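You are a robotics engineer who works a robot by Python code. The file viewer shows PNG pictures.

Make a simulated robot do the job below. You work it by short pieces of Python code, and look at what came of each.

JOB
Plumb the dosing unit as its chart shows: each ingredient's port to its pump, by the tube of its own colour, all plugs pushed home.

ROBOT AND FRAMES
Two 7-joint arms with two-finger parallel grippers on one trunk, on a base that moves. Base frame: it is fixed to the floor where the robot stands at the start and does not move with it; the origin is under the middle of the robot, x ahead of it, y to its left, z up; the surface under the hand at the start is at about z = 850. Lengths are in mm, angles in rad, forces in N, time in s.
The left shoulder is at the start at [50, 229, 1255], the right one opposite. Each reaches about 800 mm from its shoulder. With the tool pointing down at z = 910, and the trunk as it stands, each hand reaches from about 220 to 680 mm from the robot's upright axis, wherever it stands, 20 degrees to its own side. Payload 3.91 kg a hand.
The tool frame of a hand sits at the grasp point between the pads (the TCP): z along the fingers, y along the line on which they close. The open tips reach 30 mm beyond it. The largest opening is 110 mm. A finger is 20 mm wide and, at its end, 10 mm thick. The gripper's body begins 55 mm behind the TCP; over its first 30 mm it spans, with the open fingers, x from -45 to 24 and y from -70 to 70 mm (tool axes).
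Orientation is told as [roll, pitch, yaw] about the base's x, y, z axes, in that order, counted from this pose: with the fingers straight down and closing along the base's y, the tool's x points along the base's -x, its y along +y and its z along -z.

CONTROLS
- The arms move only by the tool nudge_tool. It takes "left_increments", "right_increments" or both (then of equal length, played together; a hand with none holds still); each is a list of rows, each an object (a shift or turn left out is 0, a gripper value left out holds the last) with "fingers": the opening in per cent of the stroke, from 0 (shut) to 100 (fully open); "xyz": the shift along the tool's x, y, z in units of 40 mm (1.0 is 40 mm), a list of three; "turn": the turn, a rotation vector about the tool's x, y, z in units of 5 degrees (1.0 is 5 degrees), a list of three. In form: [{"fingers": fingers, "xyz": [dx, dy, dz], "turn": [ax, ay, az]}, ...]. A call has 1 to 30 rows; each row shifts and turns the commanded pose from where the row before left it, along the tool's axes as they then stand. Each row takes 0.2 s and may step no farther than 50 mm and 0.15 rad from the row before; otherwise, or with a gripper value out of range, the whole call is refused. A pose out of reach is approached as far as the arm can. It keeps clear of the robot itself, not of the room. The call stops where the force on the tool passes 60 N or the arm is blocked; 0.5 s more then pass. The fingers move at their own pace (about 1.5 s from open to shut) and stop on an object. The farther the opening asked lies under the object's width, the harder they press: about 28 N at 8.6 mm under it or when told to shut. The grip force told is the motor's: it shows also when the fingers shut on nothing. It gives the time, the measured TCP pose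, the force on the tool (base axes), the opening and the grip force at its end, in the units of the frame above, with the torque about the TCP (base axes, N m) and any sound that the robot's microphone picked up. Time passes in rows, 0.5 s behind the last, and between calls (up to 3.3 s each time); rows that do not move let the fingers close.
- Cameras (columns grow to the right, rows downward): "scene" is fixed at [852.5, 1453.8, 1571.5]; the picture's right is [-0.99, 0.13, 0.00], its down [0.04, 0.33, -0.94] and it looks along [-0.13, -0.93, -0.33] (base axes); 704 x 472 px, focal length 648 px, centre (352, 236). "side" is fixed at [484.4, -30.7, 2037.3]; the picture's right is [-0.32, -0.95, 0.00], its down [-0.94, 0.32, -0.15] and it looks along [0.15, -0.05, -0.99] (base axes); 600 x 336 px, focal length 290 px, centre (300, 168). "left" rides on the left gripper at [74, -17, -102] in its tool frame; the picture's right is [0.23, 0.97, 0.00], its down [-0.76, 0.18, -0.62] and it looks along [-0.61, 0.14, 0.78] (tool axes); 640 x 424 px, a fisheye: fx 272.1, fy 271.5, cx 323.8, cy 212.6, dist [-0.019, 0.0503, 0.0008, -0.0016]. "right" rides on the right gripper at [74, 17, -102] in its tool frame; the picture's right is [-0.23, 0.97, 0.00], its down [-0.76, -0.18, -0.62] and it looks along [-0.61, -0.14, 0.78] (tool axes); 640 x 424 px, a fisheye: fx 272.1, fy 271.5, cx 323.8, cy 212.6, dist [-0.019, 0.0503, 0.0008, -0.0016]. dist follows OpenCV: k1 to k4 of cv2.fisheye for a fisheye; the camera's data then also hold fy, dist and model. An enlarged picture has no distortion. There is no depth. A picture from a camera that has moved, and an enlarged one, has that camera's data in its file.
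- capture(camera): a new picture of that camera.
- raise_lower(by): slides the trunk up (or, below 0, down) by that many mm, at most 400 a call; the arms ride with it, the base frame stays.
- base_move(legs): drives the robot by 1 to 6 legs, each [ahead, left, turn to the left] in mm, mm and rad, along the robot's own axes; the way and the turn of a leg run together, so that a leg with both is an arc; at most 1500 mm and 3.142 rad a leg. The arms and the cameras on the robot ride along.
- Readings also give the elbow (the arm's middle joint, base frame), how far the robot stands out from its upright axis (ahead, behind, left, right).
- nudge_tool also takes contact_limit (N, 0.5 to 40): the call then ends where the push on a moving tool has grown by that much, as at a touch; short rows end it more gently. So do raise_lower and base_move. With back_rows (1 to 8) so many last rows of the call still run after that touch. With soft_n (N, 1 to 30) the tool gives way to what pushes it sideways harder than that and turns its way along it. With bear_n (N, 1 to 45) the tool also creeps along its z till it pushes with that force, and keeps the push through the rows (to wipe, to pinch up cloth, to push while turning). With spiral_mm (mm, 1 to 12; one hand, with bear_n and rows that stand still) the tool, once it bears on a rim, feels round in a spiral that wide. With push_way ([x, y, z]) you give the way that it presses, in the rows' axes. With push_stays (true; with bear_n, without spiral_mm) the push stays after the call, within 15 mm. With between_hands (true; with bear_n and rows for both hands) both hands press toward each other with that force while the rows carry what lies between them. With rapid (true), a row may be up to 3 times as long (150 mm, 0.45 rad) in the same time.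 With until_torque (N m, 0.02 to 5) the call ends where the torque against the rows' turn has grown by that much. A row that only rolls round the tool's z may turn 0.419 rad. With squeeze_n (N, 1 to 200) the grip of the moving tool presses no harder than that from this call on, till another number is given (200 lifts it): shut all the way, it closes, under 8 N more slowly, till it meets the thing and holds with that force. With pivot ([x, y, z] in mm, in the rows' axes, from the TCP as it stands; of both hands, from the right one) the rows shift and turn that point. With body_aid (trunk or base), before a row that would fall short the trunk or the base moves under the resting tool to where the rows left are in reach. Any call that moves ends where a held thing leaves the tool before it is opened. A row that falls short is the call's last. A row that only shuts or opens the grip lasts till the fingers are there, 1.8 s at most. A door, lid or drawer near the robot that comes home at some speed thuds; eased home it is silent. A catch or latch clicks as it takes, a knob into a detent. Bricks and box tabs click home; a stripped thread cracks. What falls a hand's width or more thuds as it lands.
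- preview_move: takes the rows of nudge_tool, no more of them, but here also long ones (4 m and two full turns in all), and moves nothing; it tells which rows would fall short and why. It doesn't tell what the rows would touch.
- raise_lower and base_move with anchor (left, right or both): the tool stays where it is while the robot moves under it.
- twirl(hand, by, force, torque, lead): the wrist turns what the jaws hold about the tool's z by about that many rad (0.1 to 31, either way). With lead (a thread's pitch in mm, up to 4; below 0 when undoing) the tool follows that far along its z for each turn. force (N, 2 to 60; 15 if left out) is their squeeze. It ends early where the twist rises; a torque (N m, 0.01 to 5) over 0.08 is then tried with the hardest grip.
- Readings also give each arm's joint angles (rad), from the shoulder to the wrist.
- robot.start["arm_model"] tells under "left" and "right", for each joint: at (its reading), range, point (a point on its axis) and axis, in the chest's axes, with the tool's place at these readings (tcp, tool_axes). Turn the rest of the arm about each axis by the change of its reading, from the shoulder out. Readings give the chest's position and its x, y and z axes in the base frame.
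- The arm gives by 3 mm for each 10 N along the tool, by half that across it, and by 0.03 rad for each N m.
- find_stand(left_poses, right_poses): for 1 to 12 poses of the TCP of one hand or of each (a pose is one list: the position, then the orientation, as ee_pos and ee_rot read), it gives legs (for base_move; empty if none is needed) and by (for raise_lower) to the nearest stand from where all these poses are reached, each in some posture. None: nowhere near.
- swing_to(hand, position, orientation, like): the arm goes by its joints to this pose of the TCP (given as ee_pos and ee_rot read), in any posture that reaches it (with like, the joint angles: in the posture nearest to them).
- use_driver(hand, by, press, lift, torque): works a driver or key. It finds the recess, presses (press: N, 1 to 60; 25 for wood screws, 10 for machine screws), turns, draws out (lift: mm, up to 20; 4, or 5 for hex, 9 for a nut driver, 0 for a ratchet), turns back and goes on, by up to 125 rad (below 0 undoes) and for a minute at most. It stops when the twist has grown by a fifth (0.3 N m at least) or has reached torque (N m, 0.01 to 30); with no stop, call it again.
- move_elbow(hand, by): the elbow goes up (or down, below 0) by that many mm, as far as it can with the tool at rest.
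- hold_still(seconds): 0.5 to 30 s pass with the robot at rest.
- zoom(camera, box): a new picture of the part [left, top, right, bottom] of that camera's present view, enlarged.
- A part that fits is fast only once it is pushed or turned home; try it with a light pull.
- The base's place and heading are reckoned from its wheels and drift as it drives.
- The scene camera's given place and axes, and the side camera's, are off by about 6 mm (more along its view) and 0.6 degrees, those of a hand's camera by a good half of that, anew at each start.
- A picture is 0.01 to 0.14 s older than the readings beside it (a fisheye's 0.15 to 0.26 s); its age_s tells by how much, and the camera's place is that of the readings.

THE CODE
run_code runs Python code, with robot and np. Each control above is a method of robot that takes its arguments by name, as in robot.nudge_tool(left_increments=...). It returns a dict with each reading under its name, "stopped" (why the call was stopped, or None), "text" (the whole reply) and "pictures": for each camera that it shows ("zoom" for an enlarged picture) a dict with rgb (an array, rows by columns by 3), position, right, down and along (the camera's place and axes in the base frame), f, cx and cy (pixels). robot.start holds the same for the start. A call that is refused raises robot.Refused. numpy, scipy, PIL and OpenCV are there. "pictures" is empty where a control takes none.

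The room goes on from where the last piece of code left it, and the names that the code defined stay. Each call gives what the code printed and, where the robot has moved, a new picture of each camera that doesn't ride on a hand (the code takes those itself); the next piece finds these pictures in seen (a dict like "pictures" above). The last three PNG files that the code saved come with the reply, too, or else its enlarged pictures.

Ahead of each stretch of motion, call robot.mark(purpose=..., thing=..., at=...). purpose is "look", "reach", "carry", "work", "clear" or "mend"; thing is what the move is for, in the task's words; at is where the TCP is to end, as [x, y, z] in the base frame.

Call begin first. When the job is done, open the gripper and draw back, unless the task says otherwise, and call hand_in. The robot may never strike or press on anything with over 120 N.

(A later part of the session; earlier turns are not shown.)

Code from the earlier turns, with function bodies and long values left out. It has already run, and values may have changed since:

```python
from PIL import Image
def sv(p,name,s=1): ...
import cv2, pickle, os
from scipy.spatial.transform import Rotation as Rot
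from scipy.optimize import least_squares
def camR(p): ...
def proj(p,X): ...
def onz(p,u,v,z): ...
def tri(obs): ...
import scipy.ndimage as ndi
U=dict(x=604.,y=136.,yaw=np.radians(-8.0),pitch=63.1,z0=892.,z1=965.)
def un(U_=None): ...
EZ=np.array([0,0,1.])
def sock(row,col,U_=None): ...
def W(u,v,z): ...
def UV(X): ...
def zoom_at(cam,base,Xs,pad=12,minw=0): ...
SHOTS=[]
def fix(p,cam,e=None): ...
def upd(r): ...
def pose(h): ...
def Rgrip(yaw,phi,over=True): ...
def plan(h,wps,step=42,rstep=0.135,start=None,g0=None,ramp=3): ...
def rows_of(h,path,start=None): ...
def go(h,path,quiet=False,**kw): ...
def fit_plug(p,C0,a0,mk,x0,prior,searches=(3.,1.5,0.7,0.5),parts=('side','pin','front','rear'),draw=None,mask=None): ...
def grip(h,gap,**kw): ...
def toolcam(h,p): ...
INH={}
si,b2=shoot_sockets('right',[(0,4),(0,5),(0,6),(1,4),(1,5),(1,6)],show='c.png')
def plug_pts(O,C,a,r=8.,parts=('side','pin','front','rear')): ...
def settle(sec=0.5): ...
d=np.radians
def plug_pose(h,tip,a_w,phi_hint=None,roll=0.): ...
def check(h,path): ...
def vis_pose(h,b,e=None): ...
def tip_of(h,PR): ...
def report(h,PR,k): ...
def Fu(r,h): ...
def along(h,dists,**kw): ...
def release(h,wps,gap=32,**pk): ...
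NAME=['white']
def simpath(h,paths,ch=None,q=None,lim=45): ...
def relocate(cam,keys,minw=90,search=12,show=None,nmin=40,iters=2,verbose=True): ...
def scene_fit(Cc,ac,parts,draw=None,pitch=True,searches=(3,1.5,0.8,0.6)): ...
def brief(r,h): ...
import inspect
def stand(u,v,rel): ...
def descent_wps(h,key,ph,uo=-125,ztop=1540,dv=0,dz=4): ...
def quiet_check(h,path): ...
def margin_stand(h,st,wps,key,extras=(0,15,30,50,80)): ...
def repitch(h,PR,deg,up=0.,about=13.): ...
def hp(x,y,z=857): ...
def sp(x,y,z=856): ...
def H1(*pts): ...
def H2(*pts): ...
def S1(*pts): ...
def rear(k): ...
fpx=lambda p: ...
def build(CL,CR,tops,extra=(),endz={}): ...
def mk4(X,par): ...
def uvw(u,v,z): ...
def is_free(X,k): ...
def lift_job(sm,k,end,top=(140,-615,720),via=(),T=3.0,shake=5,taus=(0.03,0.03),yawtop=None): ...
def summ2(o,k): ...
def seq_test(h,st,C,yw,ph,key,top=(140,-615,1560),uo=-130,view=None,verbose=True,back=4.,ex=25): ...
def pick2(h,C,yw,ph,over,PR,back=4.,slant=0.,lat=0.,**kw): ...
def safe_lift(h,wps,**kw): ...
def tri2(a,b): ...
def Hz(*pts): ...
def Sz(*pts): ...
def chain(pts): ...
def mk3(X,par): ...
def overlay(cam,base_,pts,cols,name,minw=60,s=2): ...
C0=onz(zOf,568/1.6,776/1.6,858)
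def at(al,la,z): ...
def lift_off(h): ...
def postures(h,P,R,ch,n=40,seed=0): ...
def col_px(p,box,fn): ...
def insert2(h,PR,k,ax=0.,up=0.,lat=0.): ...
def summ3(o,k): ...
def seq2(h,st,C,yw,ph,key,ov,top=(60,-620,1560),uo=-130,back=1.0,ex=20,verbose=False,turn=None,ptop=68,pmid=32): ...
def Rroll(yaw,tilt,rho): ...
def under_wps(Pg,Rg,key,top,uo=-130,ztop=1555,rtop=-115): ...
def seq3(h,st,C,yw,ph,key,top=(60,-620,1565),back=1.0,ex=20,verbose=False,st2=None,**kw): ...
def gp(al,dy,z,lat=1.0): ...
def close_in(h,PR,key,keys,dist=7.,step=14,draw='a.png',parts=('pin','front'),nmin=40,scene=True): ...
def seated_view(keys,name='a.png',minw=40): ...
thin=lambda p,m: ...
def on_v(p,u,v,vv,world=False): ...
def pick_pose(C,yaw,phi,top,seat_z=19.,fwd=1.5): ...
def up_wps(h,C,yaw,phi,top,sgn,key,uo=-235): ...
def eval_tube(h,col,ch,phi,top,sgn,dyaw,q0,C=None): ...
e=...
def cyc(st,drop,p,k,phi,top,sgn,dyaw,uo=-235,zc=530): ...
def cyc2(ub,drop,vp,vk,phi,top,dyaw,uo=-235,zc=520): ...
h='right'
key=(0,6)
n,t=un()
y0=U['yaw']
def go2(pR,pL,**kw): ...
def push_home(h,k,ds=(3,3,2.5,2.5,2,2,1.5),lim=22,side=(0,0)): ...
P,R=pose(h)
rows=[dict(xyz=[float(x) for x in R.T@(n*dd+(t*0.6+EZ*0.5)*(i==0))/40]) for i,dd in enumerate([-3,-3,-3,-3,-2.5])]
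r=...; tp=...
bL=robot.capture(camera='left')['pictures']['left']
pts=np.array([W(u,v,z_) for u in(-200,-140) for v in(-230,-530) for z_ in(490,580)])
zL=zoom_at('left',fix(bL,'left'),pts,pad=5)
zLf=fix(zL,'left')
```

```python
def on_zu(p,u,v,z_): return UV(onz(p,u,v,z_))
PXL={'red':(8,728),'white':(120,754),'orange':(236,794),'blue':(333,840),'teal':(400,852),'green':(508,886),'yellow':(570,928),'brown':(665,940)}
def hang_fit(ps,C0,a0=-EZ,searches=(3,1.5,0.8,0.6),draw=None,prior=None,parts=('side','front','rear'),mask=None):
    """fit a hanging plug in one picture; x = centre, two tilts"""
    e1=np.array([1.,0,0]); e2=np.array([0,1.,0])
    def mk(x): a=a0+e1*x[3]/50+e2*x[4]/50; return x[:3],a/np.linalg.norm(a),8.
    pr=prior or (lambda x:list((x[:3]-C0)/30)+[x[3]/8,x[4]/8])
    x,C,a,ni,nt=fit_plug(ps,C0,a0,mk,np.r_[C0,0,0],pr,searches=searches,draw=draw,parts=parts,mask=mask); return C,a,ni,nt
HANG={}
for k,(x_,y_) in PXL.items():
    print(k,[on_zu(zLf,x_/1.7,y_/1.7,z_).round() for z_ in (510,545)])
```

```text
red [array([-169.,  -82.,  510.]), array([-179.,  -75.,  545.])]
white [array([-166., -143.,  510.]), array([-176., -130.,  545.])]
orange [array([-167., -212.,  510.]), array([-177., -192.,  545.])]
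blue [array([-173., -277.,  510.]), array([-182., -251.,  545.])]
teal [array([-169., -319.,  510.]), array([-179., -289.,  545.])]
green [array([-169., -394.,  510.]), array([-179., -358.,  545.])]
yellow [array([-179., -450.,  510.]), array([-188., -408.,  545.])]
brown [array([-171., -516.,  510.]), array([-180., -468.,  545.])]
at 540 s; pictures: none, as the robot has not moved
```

```python
PHI=d(30); SG={'right':-1,'left':1}
def pick_pose(C,yaw,phi,top=True,a=-EZ,Cz=20.,margin=3.):
    R=Rgrip(yaw,np.pi/2-phi,True); at=R.T@a; at[1]=0; at/=np.linalg.norm(at); c_,s_=-at[0],at[2]
    Cx=(13-margin-(30-Cz)*s_)/c_-10; Ct_=np.array([Cx,0,Cz]); return C-R@Ct_,R,(Ct_,at)
def down_wps(h,C,yaw,stand_off=70,gap=36,uo=-255):
    P,R=pose(h); u1,v1,z1=UV(P); Pg,Rg,_=pick_pose(C,yaw,PHI); hh=np.array([np.cos(yaw),np.sin(yaw),0]); Pp=Pg-hh*stand_off; u0,v0,z0=UV(Pp); y0=U['yaw']; dy=yaw-y0; sg=SG[h]
    return [(W(-135,v1+0.05*(v0-v1),max(z1+45,1000)),Rroll(y0,d(30),sg*d(170)),gap),(W(uo+20,v1+0.4*(v0-v1),965),Rroll(y0+dy*0.3,d(33),sg*d(120)),gap),
            (W(uo-15,v1+0.85*(v0-v1),770),Rroll(y0+dy*0.7,d(48),sg*d(52)),gap),(Pp-hh*10+EZ*60,Rroll(yaw,np.pi/2-PHI-d(3),sg*d(6)),gap),(Pp,Rg,gap)]
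def rise_wps(h,Pg,Rg,key,uo=-240):
    y0=U['yaw']; n,t=un(); sg=SG[h]; Pe,Re=plug_pose(h,sock(*key)-40*n+3*EZ,n); u0,v0,z0=UV(Pg); v1=UV(sock(*key))[1]; dy=np.arctan2(Rg[1,2],Rg[0,2])-y0
    return [(W(u0-38,v0,z0+80),Rroll(y0+dy*0.95,np.pi/2-PHI-d(4),sg*d(8))),(W(uo-10,v0+0.15*(v1-v0),790),Rroll(y0+dy*0.65,d(48),sg*d(55))),
            (W(uo+15,v0+0.55*(v1-v0),975),Rroll(y0+dy*0.3,d(34),sg*d(115))),(W(-150,v0+0.92*(v1-v0),1020),Rroll(y0,d(32),sg*d(168))),(Pe,Re)]
def test_cycle(h,pre,C,yaw,key,**kw):
    Pg,Rg,inh=pick_pose(C,yaw,PHI); keep=INH.get(h); INH[h]=inh; n,t=un(); up=plan(h,rise_wps(h,Pg,Rg,key,**kw),start=(Pg,Rg)); fin=plug_pose(h,sock(*key)+25*n,n)+(None,); INH[h]=keep
    pp=thin(pre,14)+[(Pg,Rg,None)]+thin(up,13)+[fin]; ok,tx=quiet_check(h,pp); return ok,len(thin(pre,14)),len(pp),tx[:170]
h='right'; NAME[0]='yellow'; key=(1,9); Ch=W(-181,-440,518); yawp=y0-0.2
pth=release(h,down_wps(h,Ch,yawp),gap=32,step=44)
for dy in (-0.1,-0.2,-0.3): print(dy,test_cycle(h,release(h,down_wps(h,Ch,y0+dy),gap=32,step=44),Ch,y0+dy,key))
simpath(h,[('down',pth)],lim=50)
```

```text
-0.1 (False, 11, 23, "right hand would fall short: row 11 (row 11: the arm would meet the robot's body; short by 5.0 mm and 0.017 rad; another posture of the arm reaches the last pose; with bo")
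-0.2 (True, 11, 23, 'every row is in reach')
-0.3 (True, 11, 23, 'every row is in reach')
down 32 maxerr 0.1 end q [ 1.23 -0.05 -2.4   1.85 -2.83  1.85  2.58] margin [0.61 0.26 0.16 0.19 0.03 0.13 0.42] end elbow [ 238. -398.  807.] 
    near: {'finger-unit': 0, 'box-unit': 6, 'body-unit': 26, 'wrist-unit': 30, 'finger-table': 32}
at 540 s; pictures: scene, side
```

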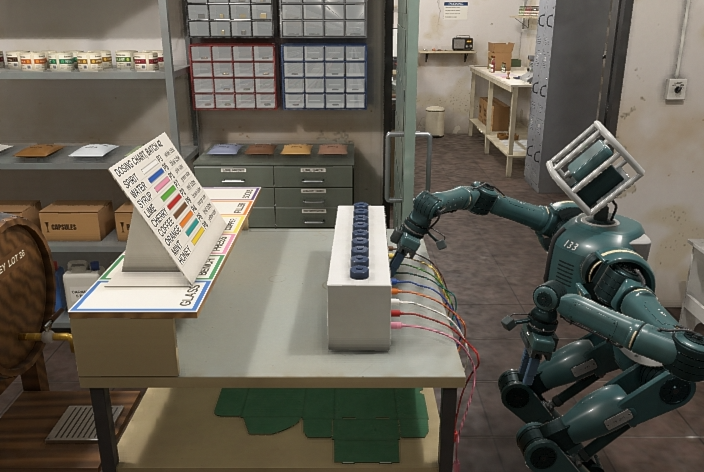

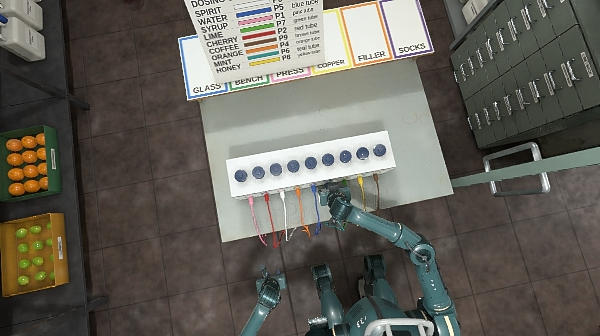

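```python
def two_calls(h,path,k,mark2):
    rows=rows_of(h,path); r=upd(robot.nudge_tool(**{h+'_increments':rows[:k]}))
    if 'heard' in r['text']: print('HEARD',[l for l in r['text'].split('\n') if 'heard' in l])
    if r['stopped']: brief(r,h); return r
    robot.mark(**mark2); rest=rows[k:]
    for i in range(0,len(rest),30):
        r=upd(robot.nudge_tool(**{h+'_increments':rest[i:i+30]}))
        if r['stopped']: break
    brief(r,h); print('  err',pose(h)[0]-path[-1][0]); return r
def look_hang(h,C0,a0=-EZ,other=True,sr=(8,4,2,1,0.6),sro=(6,3,1.5,0.8),mask=None):
    o='left' if h=='right' else 'right'; b=robot.capture(camera=h)['pictures'][h]; PR=vis_pose(h,b)
    z=zoom_at(h,fix(b,h),np.array([C0+a0*30,C0-a0*30]),pad=22,minw=110); return z,fix(z,h),PR,b
pth=release(h,down_wps(h,Ch,yawp,stand_off=50),gap=32,step=44); print(test_cycle(h,pth,Ch,yawp,key))
Pg,Rg,_=pick_pose(Ch,yawp,PHI)
if check(h,pth):
    robot.mark(purpose='clear',thing='teal plug in pump P6',at=[float(v) for v in pth[6][0]])
    two_calls(h,pth,7,dict(purpose='reach',thing='yellow tube, free plug',at=[float(v) for v in Pg])); settle()
    z,zf_,PR,b=look_hang(h,Ch); sv(b,'a.png',1.4); sv(z,'b.png',1.4)
    bL=robot.capture(camera='left')['pictures']['left']; zL=zoom_at('left',fix(bL,'left'),np.array([Ch+EZ*40,Ch-EZ*40,pose(h)[0]]),pad=10,minw=100); sv(zL,'c.png',1.4); zLf=fix(zL,'left')
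```

```text
(True, 11, 23, 'every row is in reach')
preview 32 rows: every row is in reach
 t 548.7 stop None pos [293.7, -247.0, 534.4] rot [0.004, 1.041, 2.799] F [0.3, 0.1, 0.1] gap 35.9 
  q [1.33, -0.115, -2.485, 1.84, -2.724, 1.759, 2.672] elbow [246.9, -381.3, 837.9] chest z 925.4
  err [-4.93  0.38  2.74]
at 549 s; pictures: scene, side, a.png, b.png, c.png
```

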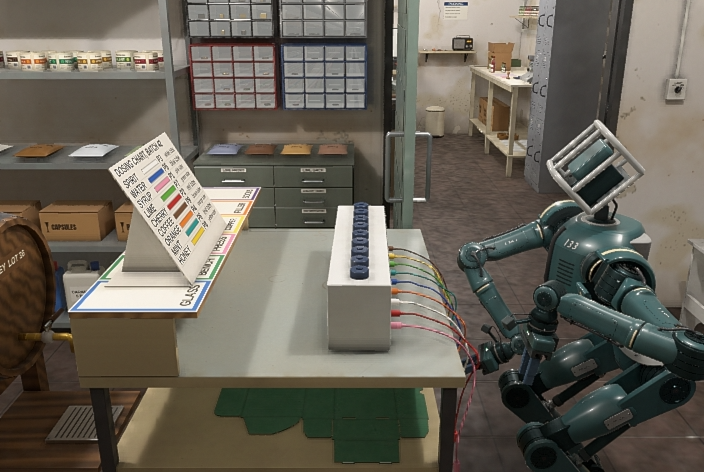

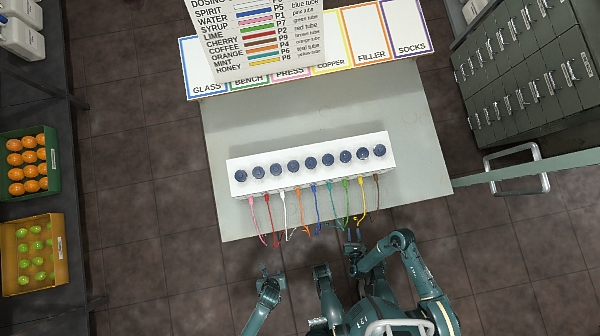

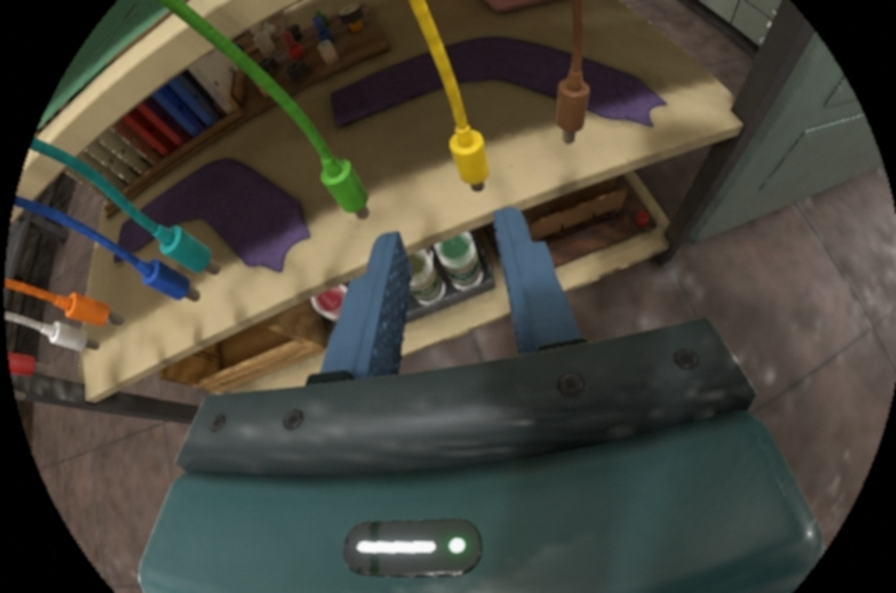

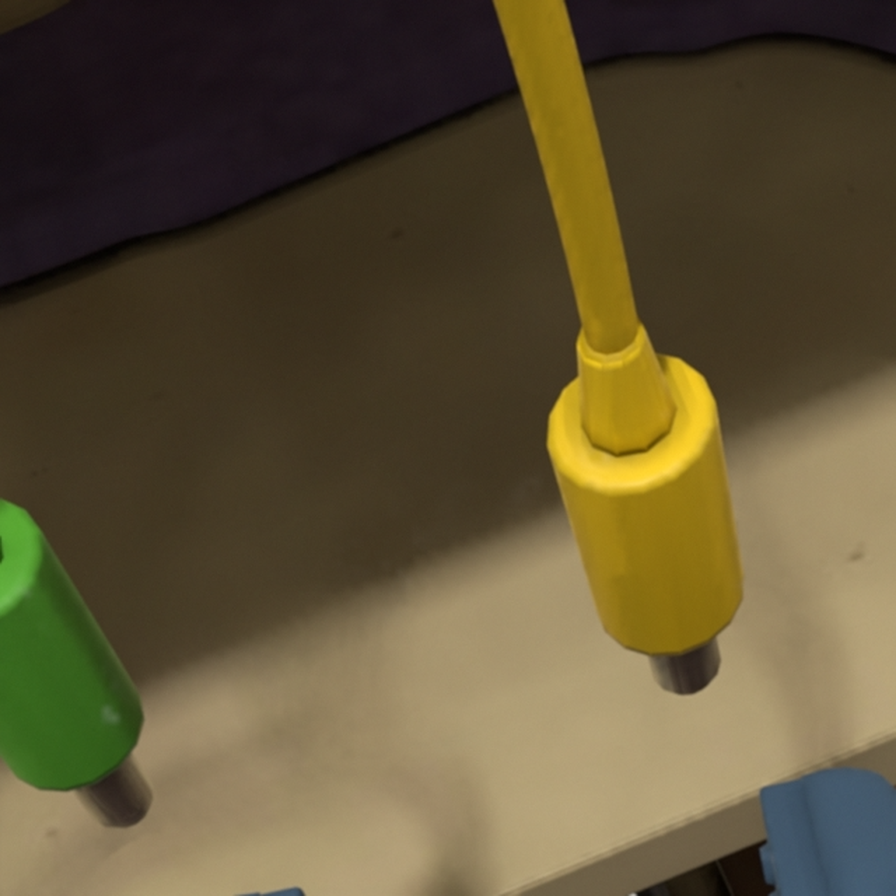

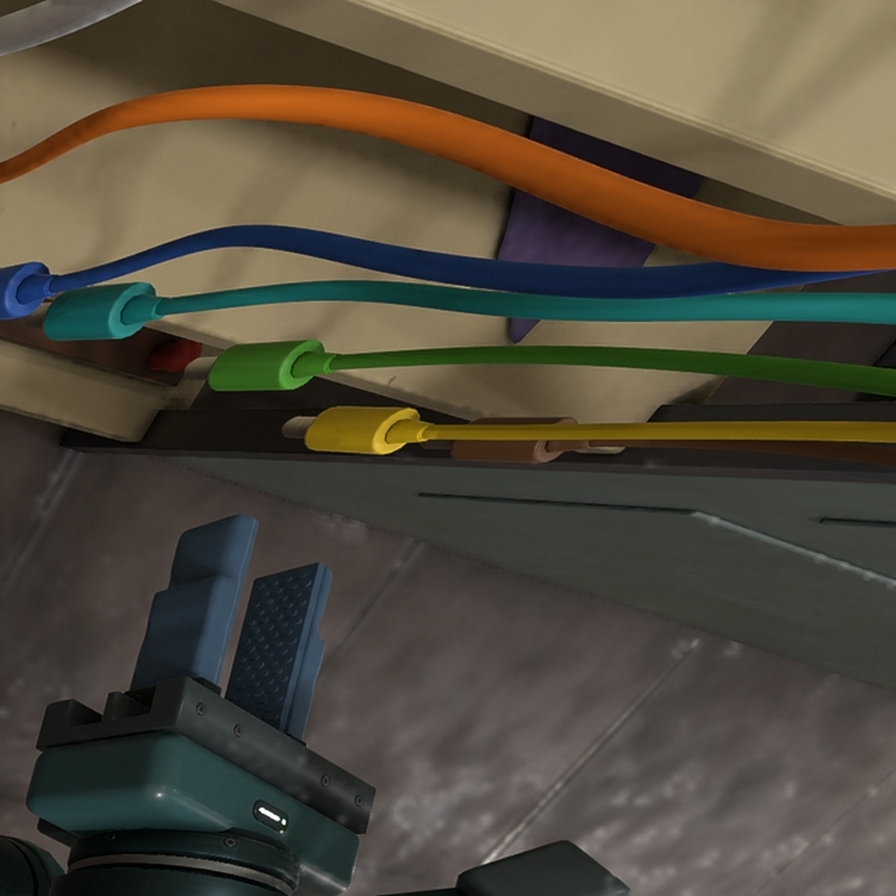

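```python
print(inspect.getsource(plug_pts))
HUE={'yellow':(50,14,0.55),'teal':(174,14,0.45),'green':(104,22,0.5),'blue':(224,14,0.55),'orange':(26,9,0.7),'red':(0,9,0.6),'pink':(335,16,0.25),'brown':(22,12,0.38)}
def col_mask(rgb,col):
    hsv=cv2.cvtColor(cv2.GaussianBlur(rgb.astype(np.uint8),(0,0),1.0),cv2.COLOR_RGB2HSV_FULL).astype(float); H_=hsv[...,0]*360/256; S_=hsv[...,1]/255; V_=hsv[...,2]
    if col=='white': return (S_<0.13)&(V_>110)
    h0,dh,s0=HUE[col]; m=(np.abs((H_-h0+180)%360-180)<dh)&(S_>s0)&(V_>25)
    if col=='yellow': m&=S_>0.62
    return m
def blob(p,col,near=None,rad=None):
    m=col_mask(p['rgb'],col).astype(np.uint8); m=cv2.morphologyEx(m,cv2.MORPH_CLOSE,np.ones((5,5),np.uint8)); dt_=cv2.distanceTransform(np.pad(m,1),cv2.DIST_L2,5)[1:-1,1:-1]
    if near is not None:
        yy,xx=np.mgrid[:m.shape[0],:m.shape[1]]; dt_=dt_*(np.hypot(xx-near[0],yy-near[1])<rad)
    k=dt_>0.85*dt_.max(); lab,nl=ndi.label(k); k=lab==lab.flat[dt_.argmax()]; vs,us=np.nonzero(k); return us.mean()+0.5,vs.mean()+0.5,dt_.max()
def edge_targets(p,im,C,a,sr,parts,mask=None):
    O=np.array(p['position'],float); P,N,L=plug_pts(O,C,a,8.,parts); uv=proj(p,P); sc=p['f']/((C-O)@camR(p)[:,2]); nv=proj(p,P+N*0.5)-uv; nv/=np.linalg.norm(nv,axis=1)[:,None]
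    ks=np.arange(-sr*sc,sr*sc+0.1,0.5); tg=[];ok=[]
    for i in range(len(P)):
        xy=uv[i]+ks[:,None]*nv[i]-0.5; pr=np.stack([ndi.map_coordinates(im[...,c_],[xy[:,1],xy[:,0]],order=1,mode='nearest') for c_ in range(3)],-1)
        gr=np.gradient(pr,axis=0); lum=gr.mean(1,keepdims=True); gm=np.sqrt((lum[:,0]**2)+9*((gr-lum)**2).sum(1)); k=np.argmax(gm*np.exp(-0.5*(ks/(sr*sc))**2)); w=np.clip(gm-0.6*gm[k],0,None)*(np.abs(ks-ks[k])<2.5)
        tg.append(uv[i]+nv[i]*(w*ks).sum()/max(w.sum(),1e-9)); ok.append(gm[k]>0.7 and (mask is None or mask(P[i],L[i])))
    return np.array(tg),nv,np.array(ok),sc,P
def multi_fit(ps,C0,a0=-EZ,searches=(3,2,1.2,0.7,0.5),draw='a.png',parts=('side','front','rear'),osig=2.0):
    ims=[np.sqrt(cv2.GaussianBlur(p['rgb'].astype(np.float32),(0,0),1.0)+4)*16 for p in ps]; x=np.r_[C0,0,0,np.zeros(3*(len(ps)-1))]
    e1=np.cross(a0,[0,1.,0]); e1/=np.linalg.norm(e1); e2=np.cross(a0,e1)
    def mk(x,i): a=a0+e1*x[3]/50+e2*x[4]/50; return x[:3]+(x[2+3*i:5+3*i] if i else 0),a/np.linalg.norm(a)
    for sr in searches:
        T=[edge_targets(p,im,*mk(x,i),sr,parts) for i,(p,im) in enumerate(zip(ps,ims))]; xs=x.copy()
        def f(x):
            out=[]
            for i,(p,(tg,nv,ok,sc,P)) in enumerate(zip(ps,T)):
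                C,a=mk(x,i); Cs,as_=mk(xs,i); Rm=Rot.from_rotvec(np.cross(as_,a)).as_matrix(); P2=C+(P-Cs)@Rm.T
                out.append((((proj(p,P2)-tg)*nv).sum(1)/sc/(0.2 if i==0 else 0.35))[ok])
            return np.r_[np.concatenate(out),(x[:3]-C0)/30,x[3:5]/10,x[5:]/osig]
        sol=least_squares(f,x,loss='cauchy',f_scale=max(1.,sr*1.5)); x=sol.x
    if draw:
        tl=[]
        for i,p in enumerate(ps):
            C,a=mk(x,i); O=np.array(p['position']); sc=p['f']/((C-O)@camR(p)[:,2]); c_=proj(p,C)[0]; k=520/(70*sc); M=np.float32([[k,0,260-k*c_[0]],[0,k,260-k*c_[1]]]); o=cv2.warpAffine(p['rgb'].astype(np.uint8),M,(520,520),flags=cv2.INTER_CUBIC); o=(255*(o/255.)**0.7).astype(np.uint8)
            for q_ in proj(p,plug_pts(O,C,a,8.)[0]): cv2.circle(o,tuple(int(v) for v in (q_-0.5-c_)*k+260),2,(255,0,255),-1)
            tl.append(o)
        Image.fromarray(np.hstack(tl)).save(draw)
    C,a=mk(x,0); print('hang',UV(C).round(1),'axis(u,v)',(UV(C+a*57.3)-UV(C))[:2].round(1),'other off',x[5:].round(1)); return C,a
b1=blob(zf_,'yellow'); b2=blob(zLf,'yellow'); print(b1,b2); C0,e=tri([(zf_,b1[0],b1[1]),(zLf,b2[0],b2[1])]); print(UV(C0),e)
Ch,ah=multi_fit([zf_,zLf],C0)
bf=fix(b,h)
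for k,(x_,y_) in {'teal':(187,250),'green':(345,186),'brown':(573,105),'blue':(166,280),'orange':(88,310),'white':(68,336)}.items():
    zo_=fix(bL,'left'); px={'teal':(828,123),'green':(874,152),'brown':(925,186),'blue':(797,110),'orange':(746,77),'white':(681,47)}[k]
    X,e=tri([(bf,x_/1.4,y_/1.4),(zo_,px[0]/1.6,px[1]/1.6)]); HANG[k]=UV(X); print(k,HANG[k].round(),e)
```

```text
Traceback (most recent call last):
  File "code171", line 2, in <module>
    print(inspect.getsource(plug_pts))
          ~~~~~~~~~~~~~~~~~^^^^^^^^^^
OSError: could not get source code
at 549 s; pictures: none, as the robot has not moved
```

```python
HUE={'yellow':(50,14,0.55),'teal':(174,14,0.45),'green':(104,22,0.5),'blue':(224,14,0.55),'orange':(26,9,0.7),'red':(0,9,0.6),'pink':(335,16,0.25),'brown':(22,12,0.38)}
def col_mask(rgb,col):
    hsv=cv2.cvtColor(cv2.GaussianBlur(rgb.astype(np.uint8),(0,0),1.0),cv2.COLOR_RGB2HSV_FULL).astype(float); H_=hsv[...,0]*360/256; S_=hsv[...,1]/255; V_=hsv[...,2]
    if col=='white': return (S_<0.13)&(V_>110)
    h0,dh,s0=HUE[col]; m=(np.abs((H_-h0+180)%360-180)<dh)&(S_>s0)&(V_>25)
    if col=='yellow': m&=S_>0.7
    return m
def blob(p,col,near=None,rad=None):
    m=col_mask(p['rgb'],col).astype(np.uint8); m=cv2.morphologyEx(m,cv2.MORPH_CLOSE,np.ones((5,5),np.uint8)); dt_=cv2.distanceTransform(np.pad(m,1),cv2.DIST_L2,5)[1:-1,1:-1]
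    if near is not None:
        yy,xx=np.mgrid[:m.shape[0],:m.shape[1]]; dt_=dt_*(np.hypot(xx-near[0],yy-near[1])<rad)
    k=dt_>0.85*dt_.max(); lab,nl=ndi.label(k); k=lab==lab.flat[dt_.argmax()]; vs,us=np.nonzero(k); return us.mean()+0.5,vs.mean()+0.5,dt_.max()
def edge_targets(p,im,C,a,sr,parts,mask=None):
    O=np.array(p['position'],float); P,N,L=plug_pts(O,C,a,8.,parts); uv=proj(p,P); sc=p['f']/((C-O)@camR(p)[:,2]); nv=proj(p,P+N*0.5)-uv; nv/=np.linalg.norm(nv,axis=1)[:,None]
    ks=np.arange(-sr*sc,sr*sc+0.1,0.5); tg=[];ok=[]
    for i in range(len(P)):
        xy=uv[i]+ks[:,None]*nv[i]-0.5; pr=np.stack([ndi.map_coordinates(im[...,c_],[xy[:,1],xy[:,0]],order=1,mode='nearest') for c_ in range(3)],-1)
        gr=np.gradient(pr,axis=0); lum=gr.mean(1,keepdims=True); gm=np.sqrt((lum[:,0]**2)+9*((gr-lum)**2).sum(1)); k=np.argmax(gm*np.exp(-0.5*(ks/(sr*sc))**2)); w=np.clip(gm-0.6*gm[k],0,None)*(np.abs(ks-ks[k])<2.5)
        tg.append(uv[i]+nv[i]*(w*ks).sum()/max(w.sum(),1e-9)); ok.append(gm[k]>0.7 and (mask is None or mask(P[i],L[i])))
    return np.array(tg),nv,np.array(ok),sc,P
def multi_fit(ps,C0,a0=-EZ,searches=(3,2,1.2,0.7,0.5),draw='a.png',parts=('side','front','rear'),osig=1.2):
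    ims=[np.sqrt(cv2.GaussianBlur(p['rgb'].astype(np.float32),(0,0),1.0)+4)*16 for p in ps]; x=np.r_[C0,0,0,np.zeros(3*(len(ps)-1))]
    e1=np.cross(a0,[0,1.,0]); e1/=np.linalg.norm(e1); e2=np.cross(a0,e1)
    def mk(x,i): a=a0+e1*x[3]/50+e2*x[4]/50; return x[:3]+(x[2+3*i:5+3*i] if i else 0),a/np.linalg.norm(a)
    for sr in searches:
        T=[edge_targets(p,im,*mk(x,i),sr,parts) for i,(p,im) in enumerate(zip(ps,ims))]; xs=x.copy()
        def f(x):
            out=[]
            for i,(p,(tg,nv,ok,sc,P)) in enumerate(zip(ps,T)):
                C,a=mk(x,i); Cs,as_=mk(xs,i); Rm=Rot.from_rotvec(np.cross(as_,a)).as_matrix(); P2=C+(P-Cs)@Rm.T
                out.append((((proj(p,P2)-tg)*nv).sum(1)/sc/(0.3 if i==0 else 0.4))[ok])
            return np.r_[np.concatenate(out),(x[:3]-C0)/30,x[3:5]/10,x[5:]/osig]
        sol=least_squares(f,x,loss='cauchy',f_scale=max(1.,sr*1.5)); x=sol.x
    if draw:
        tl=[]
        for i,p in enumerate(ps):
            C,a=mk(x,i); O=np.array(p['position']); sc=p['f']/((C-O)@camR(p)[:,2]); c_=proj(p,C)[0]; k=520/(70*sc); M=np.float32([[k,0,260-k*c_[0]],[0,k,260-k*c_[1]]]); o=cv2.warpAffine(p['rgb'].astype(np.uint8),M,(520,520),flags=cv2.INTER_CUBIC); o=(255*(o/255.)**0.7).astype(np.uint8)
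            for q_ in proj(p,plug_pts(O,C,a,8.)[0]): cv2.circle(o,tuple(int(v) for v in (q_-0.5-c_)*k+260),2,(255,0,255),-1)
            tl.append(o)
        Image.fromarray(np.hstack(tl)).save(draw)
    C,a=mk(x,0); print('hang',UV(C).round(1),'axis(u,v)',(UV(C+a*57.3)-UV(C))[:2].round(1),'other off',x[5:].round(1)); return C,a
b1=blob(zf_,'yellow'); b2=blob(zLf,'yellow'); print(b1,b2); C0,e=tri([(zf_,b1[0],b1[1]),(zLf,b2[0],b2[1])]); print(UV(C0),e)
Ch,ah=multi_fit([zf_,zLf],C0)
bf=fix(b,h)
for k,(x_,y_) in {'teal':(187,250),'green':(345,186),'brown':(573,105),'blue':(166,280),'orange':(88,310),'white':(68,336)}.items():
    zo_=fix(bL,'left'); px={'teal':(828,123),'green':(874,152),'brown':(925,186),'blue':(797,110),'orange':(746,77),'white':(681,47)}[k]
    X,e=tri([(bf,x_/1.4,y_/1.4),(zo_,px[0]/1.6,px[1]/1.6)]); HANG[k]=UV(X); print(k,HANG[k].round(),e)
```

```text
(np.float64(461.2549019607843), np.float64(346.2209653092006), np.float32(59.316288)) (np.float64(257.2705627705628), np.float64(307.6212121212121), np.float32(16.0))
[-175.45 -456.8   505.76] [2.1, 2.1]
hang [-173.7 -457.7  502.9] axis(u,v) [ 1.7 -1. ] other off [-2.4 -0.1 -0.2]
teal [-173. -302.  529.] [0.9, 0.9]
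green [-169. -394.  511.] [1.6, 1.6]
brown [-164. -520.  501.] [5.5, 5.5]
blue [-173. -271.  517.] [1.2, 1.2]
orange [-170. -200.  529.] [1.0, 1.0]
white [-164. -141.  515.] [0.8, 0.8]
at 549 s; pictures: a.png
```

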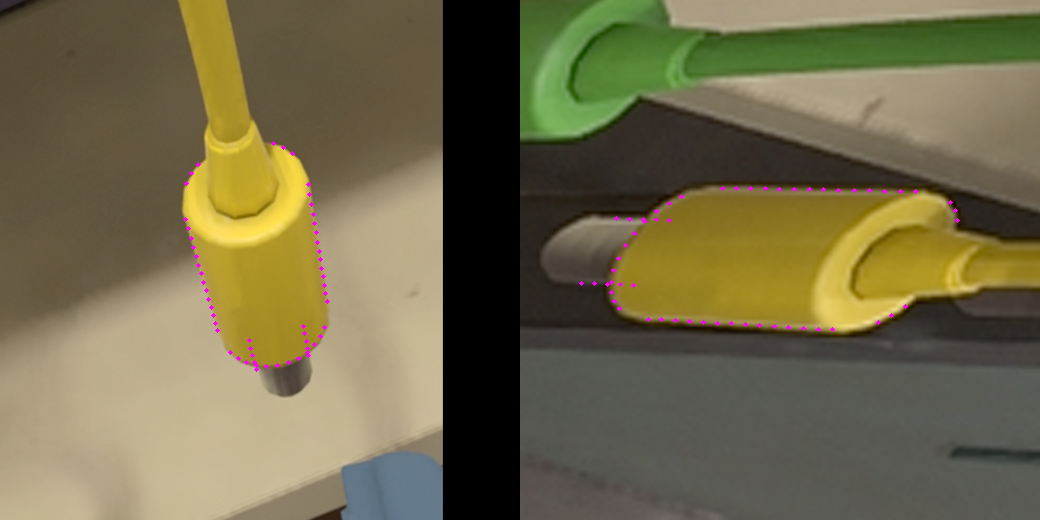

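```python
def approach(h,PR,C,a,yaw,gap=36,Cz=20.,margin=3.):
    Pg,Rg,inh=pick_pose(C,yaw,PHI,a=a,Cz=Cz,margin=margin); hh=np.array([np.cos(yaw),np.sin(yaw),0])
    w=[(Pg-hh*28+EZ*2,Rg,None),(Pg,Rg,None)]; path=plan(h,w,start=PR,step=17,ramp=2)
    if not check(h,plan(h,w,step=17,ramp=2)): return None
    r=upd(robot.nudge_tool(**{h+'_increments':rows_of(h,path,PR)})); brief(r,h); settle(); return Pg,Rg
def relook(h,C,a,draw='a.png',other=True):
    o='left' if h=='right' else 'right'; b=robot.capture(camera=h)['pictures'][h]; PR=vis_pose(h,b)
    ps=[fix(zoom_at(h,fix(b,h),np.array([C+a*30,C-a*30]),pad=12,minw=100),h)]
    if other:
        bo=robot.capture(camera=o)['pictures'][o]; ps.append(fix(zoom_at(o,fix(bo,o),np.array([C+a*40,C-a*40]),pad=8,minw=70),o))
    return ps,PR
def seat_info(PR,C,a):
    Ct_=PR[1].T@(C-PR[0]); at=PR[1].T@a; m=13-(np.array([-10,0,30])-Ct_)@at; print('in tool',Ct_.round(1),at.round(2),'front margin %.1f'%m); return Ct_,at,m
Pg,Rg=approach(h,PR,Ch,ah,yawp)
ps,PR=relook(h,Ch,ah); seat_info(PR,Ch,ah)
C2,a2=multi_fit(ps[:1],Ch,ah,searches=(2,1.2,0.7,0.5)); seat_info(PR,C2,a2); sv(ps[1],'b.png',1.3)
```

```text
preview 6 rows: every row is in reach
 t 550.8 stop None pos [350.9, -282.6, 518.0] rot [0.007, 1.047, 2.803] F [-0.5, -0.4, -0.1] gap 35.9 
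  q [1.358, -0.007, -2.503, 1.728, -2.806, 1.576, 2.602] elbow [247.7, -413.9, 843.6] chest z 923.7
in tool [-5.9  0.3 20.4] [-0.85  0.01  0.53] front margin 4.5
hang [-173.3 -456.3  503.2] axis(u,v) [ 0.4 -1.2] other off []
in tool [-5.7 -1.1 20.4] [-0.86  0.02  0.51] front margin 4.3
at 551 s; pictures: scene, side, a.png, b.png
```

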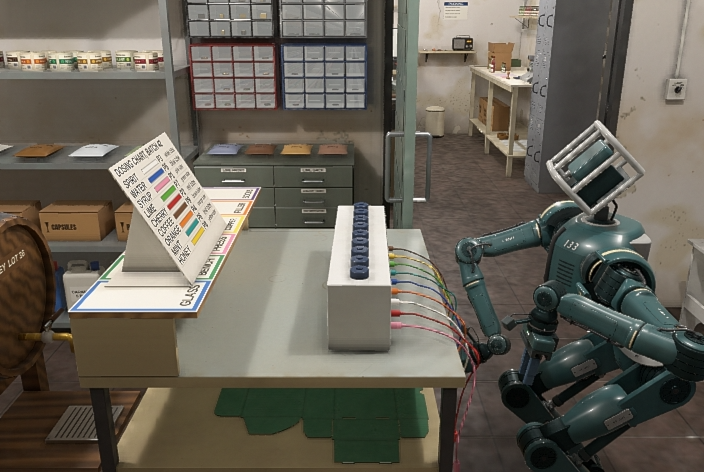

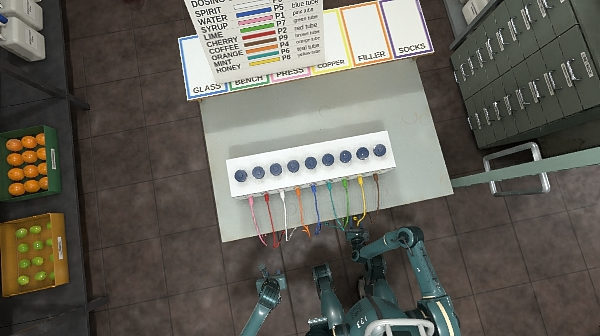

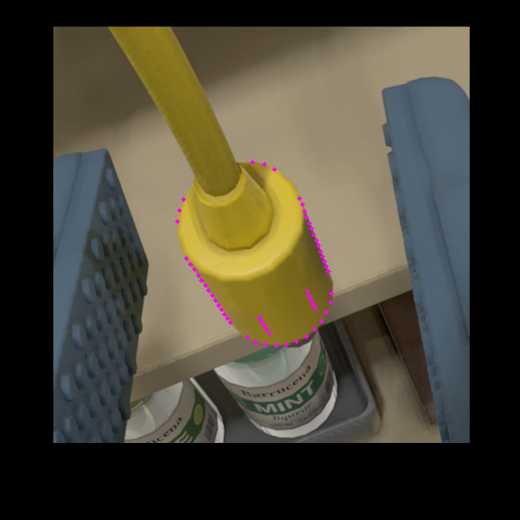

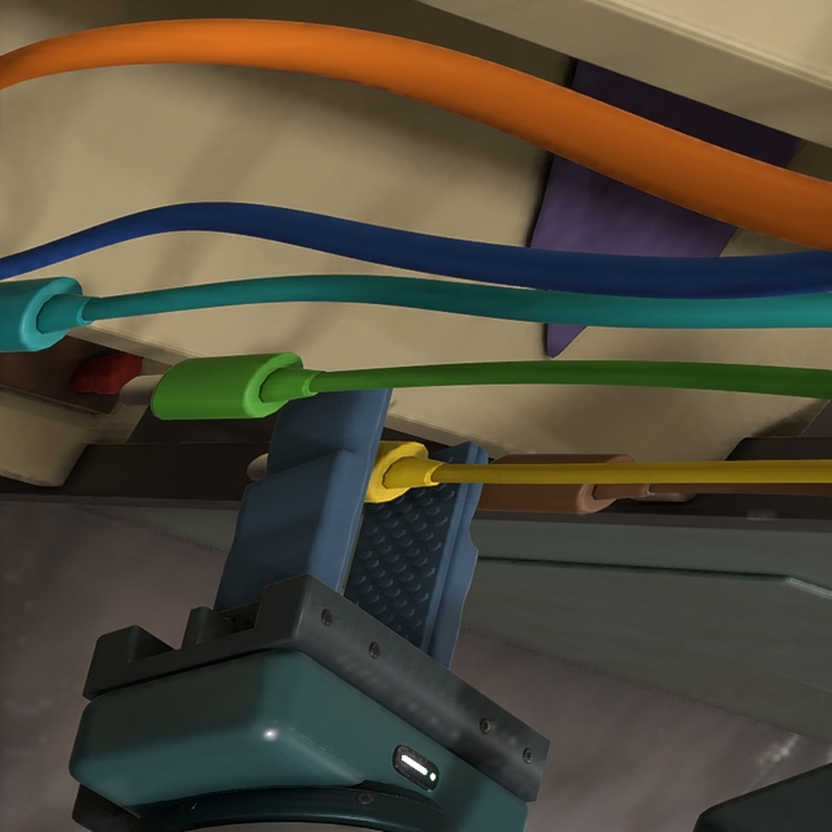

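```python
def grab(h,PR,C,a):
    Ct_,at,m=seat_info(PR,C,a); r=grip(h,0); Ct_[1]=0; at[1]=0; at/=np.linalg.norm(at); INH[h]=(Ct_,at)
    b=robot.capture(camera=h)['pictures'][h]; z=toolcam(h,zoom_at(h,toolcam(h,b),np.array([Ct_-22*at,Ct_+32*at]),pad=8,minw=110)); sg=1 if h=='right' else -1
    rd=Ct_-np.array(z['position']); rd[1]=0; rd/=np.linalg.norm(rd); e2=np.cross(rd,[0,1.,0]); up=np.cross(at,[0,1.,0])
    def mk(x): a_=at+up*x[3]/50; return Ct_+e2*x[0]+np.array([0,1.,0])*x[1]+rd*x[2],a_/np.linalg.norm(a_),8.
    x,C_,a_,ni,nt=fit_plug(z,Ct_,at,mk,np.zeros(4),lambda x:[x[0]/3,x[1]/0.4,x[2]/0.3,x[3]/1.5],draw='a.png',mask=lambda P_,L:L in(2,3) and (P_[1]*sg<3.5 if L==2 else abs(P_[1])<6.5),searches=(2,1.2,0.7,0.5))
    print('in hand',C_.round(2),a_.round(3),x.round(2),ni,nt); C_[1]=0; INH[h]=(C_,a_); return r[h+'_finger_gap']
def rise(h,key,keys,**kw):
    P,R=pose(h); w=rise_wps(h,P,R,key,**kw); path=plan(h,w,step=38,rstep=0.13,ramp=3); n,t=un()
    simpath(h,[('rise',path)],lim=40)
    if not check(h,path+[plug_pose(h,sock(*key)+25*n,n)+(None,)]): return None
    robot.mark(purpose='carry',thing=NAME[0]+' plug to port %d'%key[1],at=[float(v) for v in w[-1][0]])
    r=go(h,path)
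    if r['stopped']: return None
    settle(); si,b=relocate(h,keys,iters=3,show='c.png',nmin=40); PR=vis_pose(h,b,SHOTS[si]['e']); report(h,PR,key); report(h,pose(h),key); sv(b,'b.png',1.3)
    tp,aw=tip_of(h,PR); x=scene_fit(tp-28*aw,aw,('pin','front'),draw='a.png',pitch=True,searches=(4,2,1,0.6)); return PR
g=grab(h,PR,C2,a2)
if 13<g<16: PR=rise(h,key,[(1,9),(1,8),(1,7),(1,6),(1,5),(0,9),(0,7)])
```

```text
in tool [-5.7 -1.1 20.4] [-0.86  0.02  0.51] front margin 4.3
 t 552.1 stop None pos [350.8, -282.4, 518.1] rot [0.005, 1.048, 2.801] F [0.9, -0.4, 0.0] gap 14.8 
  q [1.358, -0.009, -2.505, 1.728, -2.806, 1.576, 2.602] elbow [247.7, -413.9, 843.6] chest z 923.7
in hand [-5.59 -0.01 20.46] [-0.86  0.    0.52] [-0.08 -0.01  0.02 -0.41] 9 56
rise 30 maxerr 0.1 end q [ 2.16  0.53 -1.67  1.57 -1.53  1.5  -2.11] margin [0.63 0.43 0.11 0.07 0.03 0.27 0.45] end elbow [ 159. -556. 1076.] 
    near: {'finger-shelves': 23}
preview 31 rows: every row is in reach
 t 558.6 stop None pos [446.8, -349.1, 981.7] rot [0.003, -0.545, -0.151] F [0.6, -0.2, 0.4] gap 14.8 
  q [2.297, 0.506, -1.862, 1.569, -1.41, 1.368, -2.114] elbow [142.2, -548.1, 1104.7] chest z 924.1
  err [-0.37 -0.96 -0.92] [ 2.4 -1.6 -4.5]
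right (1, 9) [ 0.2 -0. ] n24 REJ; (1, 8) [-0.1 -0.1] n72; (1, 7) [ 0. -0.] n72; (1, 6) [ 0. -0.] n72; (1, 5) [ 0. -0.] n70; (0, 9) [0.  0.1] n49; (0, 7) [0.  0.1] n58
  U x,y,yaw 602.7 139.9 -0.1452 z0 891.9 e [-0.36 -0.58  0.13  0.17  0.23 -0.82]
tip-socket (in,left,up) [-39.9   -1.4    3.77] axis yaw,pitch deg [-0.15  0.03]
tip-socket (in,left,up) [-40.43  -1.29   2.12] axis yaw,pitch deg [-0.19  0.07]
scene fit up,axial [-0.38 -4.07] pitch deg -2.1 16 16
at 559 s; pictures: scene, side, c.png, b.png, a.png
```

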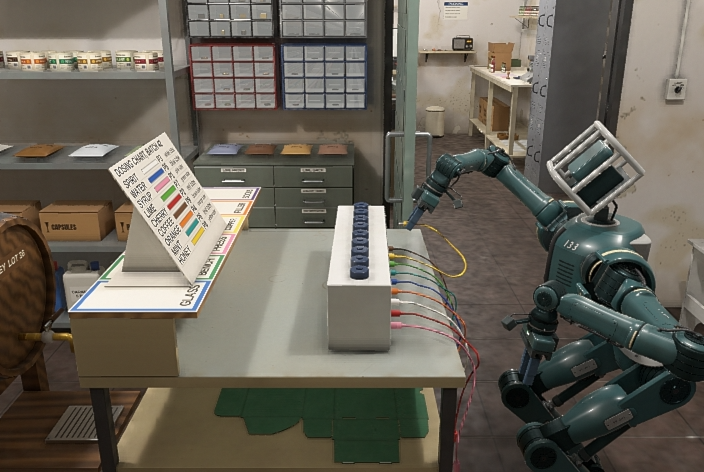

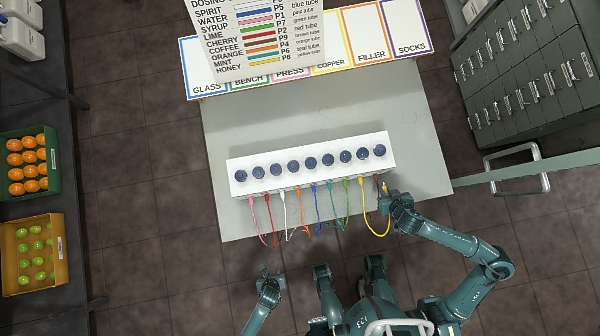

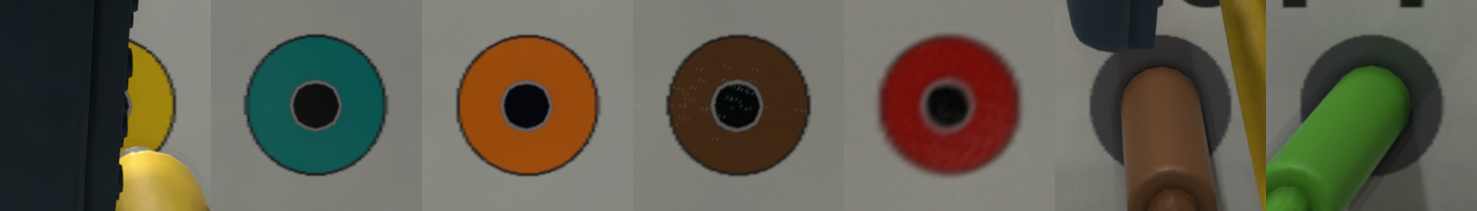

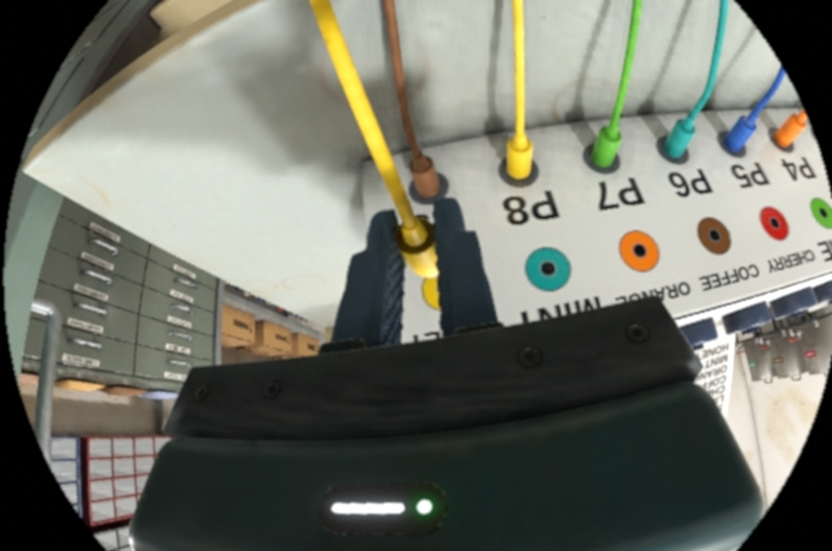

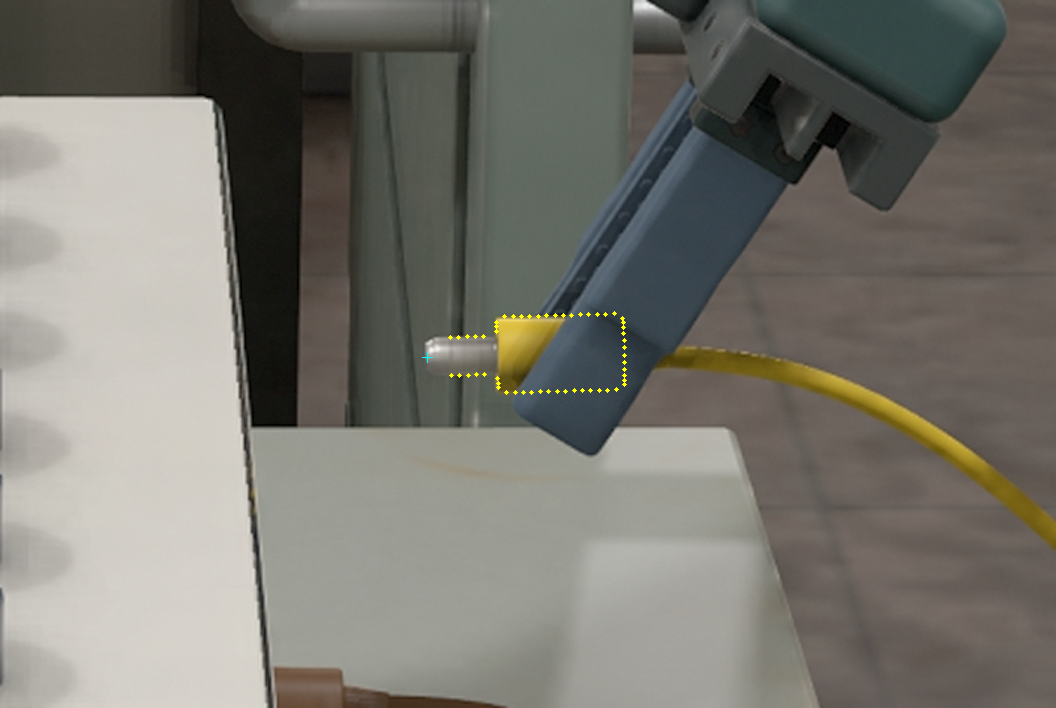

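```python
n,t=un(); ref=scene_fit(sock(0,9)-13*n,n,('side','rear'),pitch=False); ref8=scene_fit(sock(0,8)-13*n,n,('side','rear'),pitch=False)
REF=(ref[:2]+ref8[:2])/2
def adjust(h,PR,x,ref,pitch=0.):
    repitch(h,PR,pitch,up=x[0]-ref[0],about=20.); C_,a_=INH[h]; INH[h]=(C_+a_*(x[1]-ref[1]),a_); print('INH',INH[h][0],'front margin %.1f'%(13-(np.array([-10,0,30])-INH[h][0])@a_))
adjust(h,PR,[-0.38,-4.07],REF,pitch=-0.7)
PR=close_in(h,PR,key,[(1,8),(1,7),(1,6),(1,5),(0,9),(0,8),(0,7)])
tp,aw=tip_of(h,PR); dd=tp-sock(*key)
if abs(dd@t)<2.5 and abs(dd[2])<2: print(insert2(h,PR,key,lat=-0.1))
seated_view([(1,9),(0,9)],'c.png')
```

```text
scene fit up,axial [-0.98 -1.17] pitch deg 0.0 18 40
scene fit up,axial [-1.39 -2.62] pitch deg 0.0 21 40
INH (array([-6.14,  0.  , 19.56]), array([-0.85, -0.  ,  0.53]))
INH [-4.29  0.   18.41] front margin 2.0
 t 560.3 stop None pos [480.3, -352.1, 977.9] rot [0.005, -0.554, -0.152] F [-0.1, 0.4, 0.1] gap 14.8 
  q [2.238, 0.45, -1.866, 1.431, -1.431, 1.344, -2.185] elbow [158.8, -532.0, 1094.1] chest z 924.1
right (1, 8) [-0.1 -0. ] n72; (1, 7) [0. 0.] n72; (1, 6) [-0.  0.] n71; (1, 5) [ 0. -0.] n70; (0, 9) [ 0. -0.] n56; (0, 8) [-0.  0.] n57; (0, 7) [0.1 0.1] n58
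  U x,y,yaw 602.9 139.9 -0.1451 z0 891.9 e [-0.12  0.23 -0.83  0.21  0.76  0.97]
tip-socket (in,left,up) [-7.14 -0.16  0.01] axis yaw,pitch deg [-0.19 -0.17]
tip-socket (in,left,up) [-8.94  0.46 -0.75] axis yaw,pitch deg [-0.24 -0.11]
  clearance {'finger-unit': 25}
scene fit up,axial [-1.14 -1.69] pitch deg -0.0 16 16
feel: stop False F [-4.92  0.49 -0.1 ] depth 6.8
tip-socket (in,left,up) [ 5.03  0.51 -1.35] axis yaw,pitch deg [0.52 0.17]
 t 563.8 stop None pos [503.3, -355.5, 979.2] rot [-0.008, -0.545, -0.137] F [-24.6, 1.5, -3.1] gap 14.8 
  q [2.196, 0.398, -1.861, 1.304, -1.428, 1.344, -2.271] elbow [172.8, -521.4, 1089.3] chest z 923.0
  > heard: snap
  F(in,left,up) [-24.56  -2.07  -3.1 ]
tip-socket (in,left,up) [14.27  0.72  0.28] axis yaw,pitch deg [ 0.22 -0.63]
 t 564.7 stop None pos [503.0, -356.5, 977.2] rot [-0.004, -0.568, -0.134] F [9.0, 1.3, 0.8] gap 14.7 
  q [2.204, 0.419, -1.861, 1.347, -1.45, 1.326, -2.246] elbow [170.7, -528.8, 1092.0] chest z 923.9
  F(in,left,up) [8.72 2.59 0.8 ] T [0.0, -0.12, 0.05]
tip-socket (in,left,up) [14.43 -0.05 -0.77] axis yaw,pitch deg [0.52 0.69]
True
at 565 s; pictures: scene, side, a.png, b.png, c.png
```

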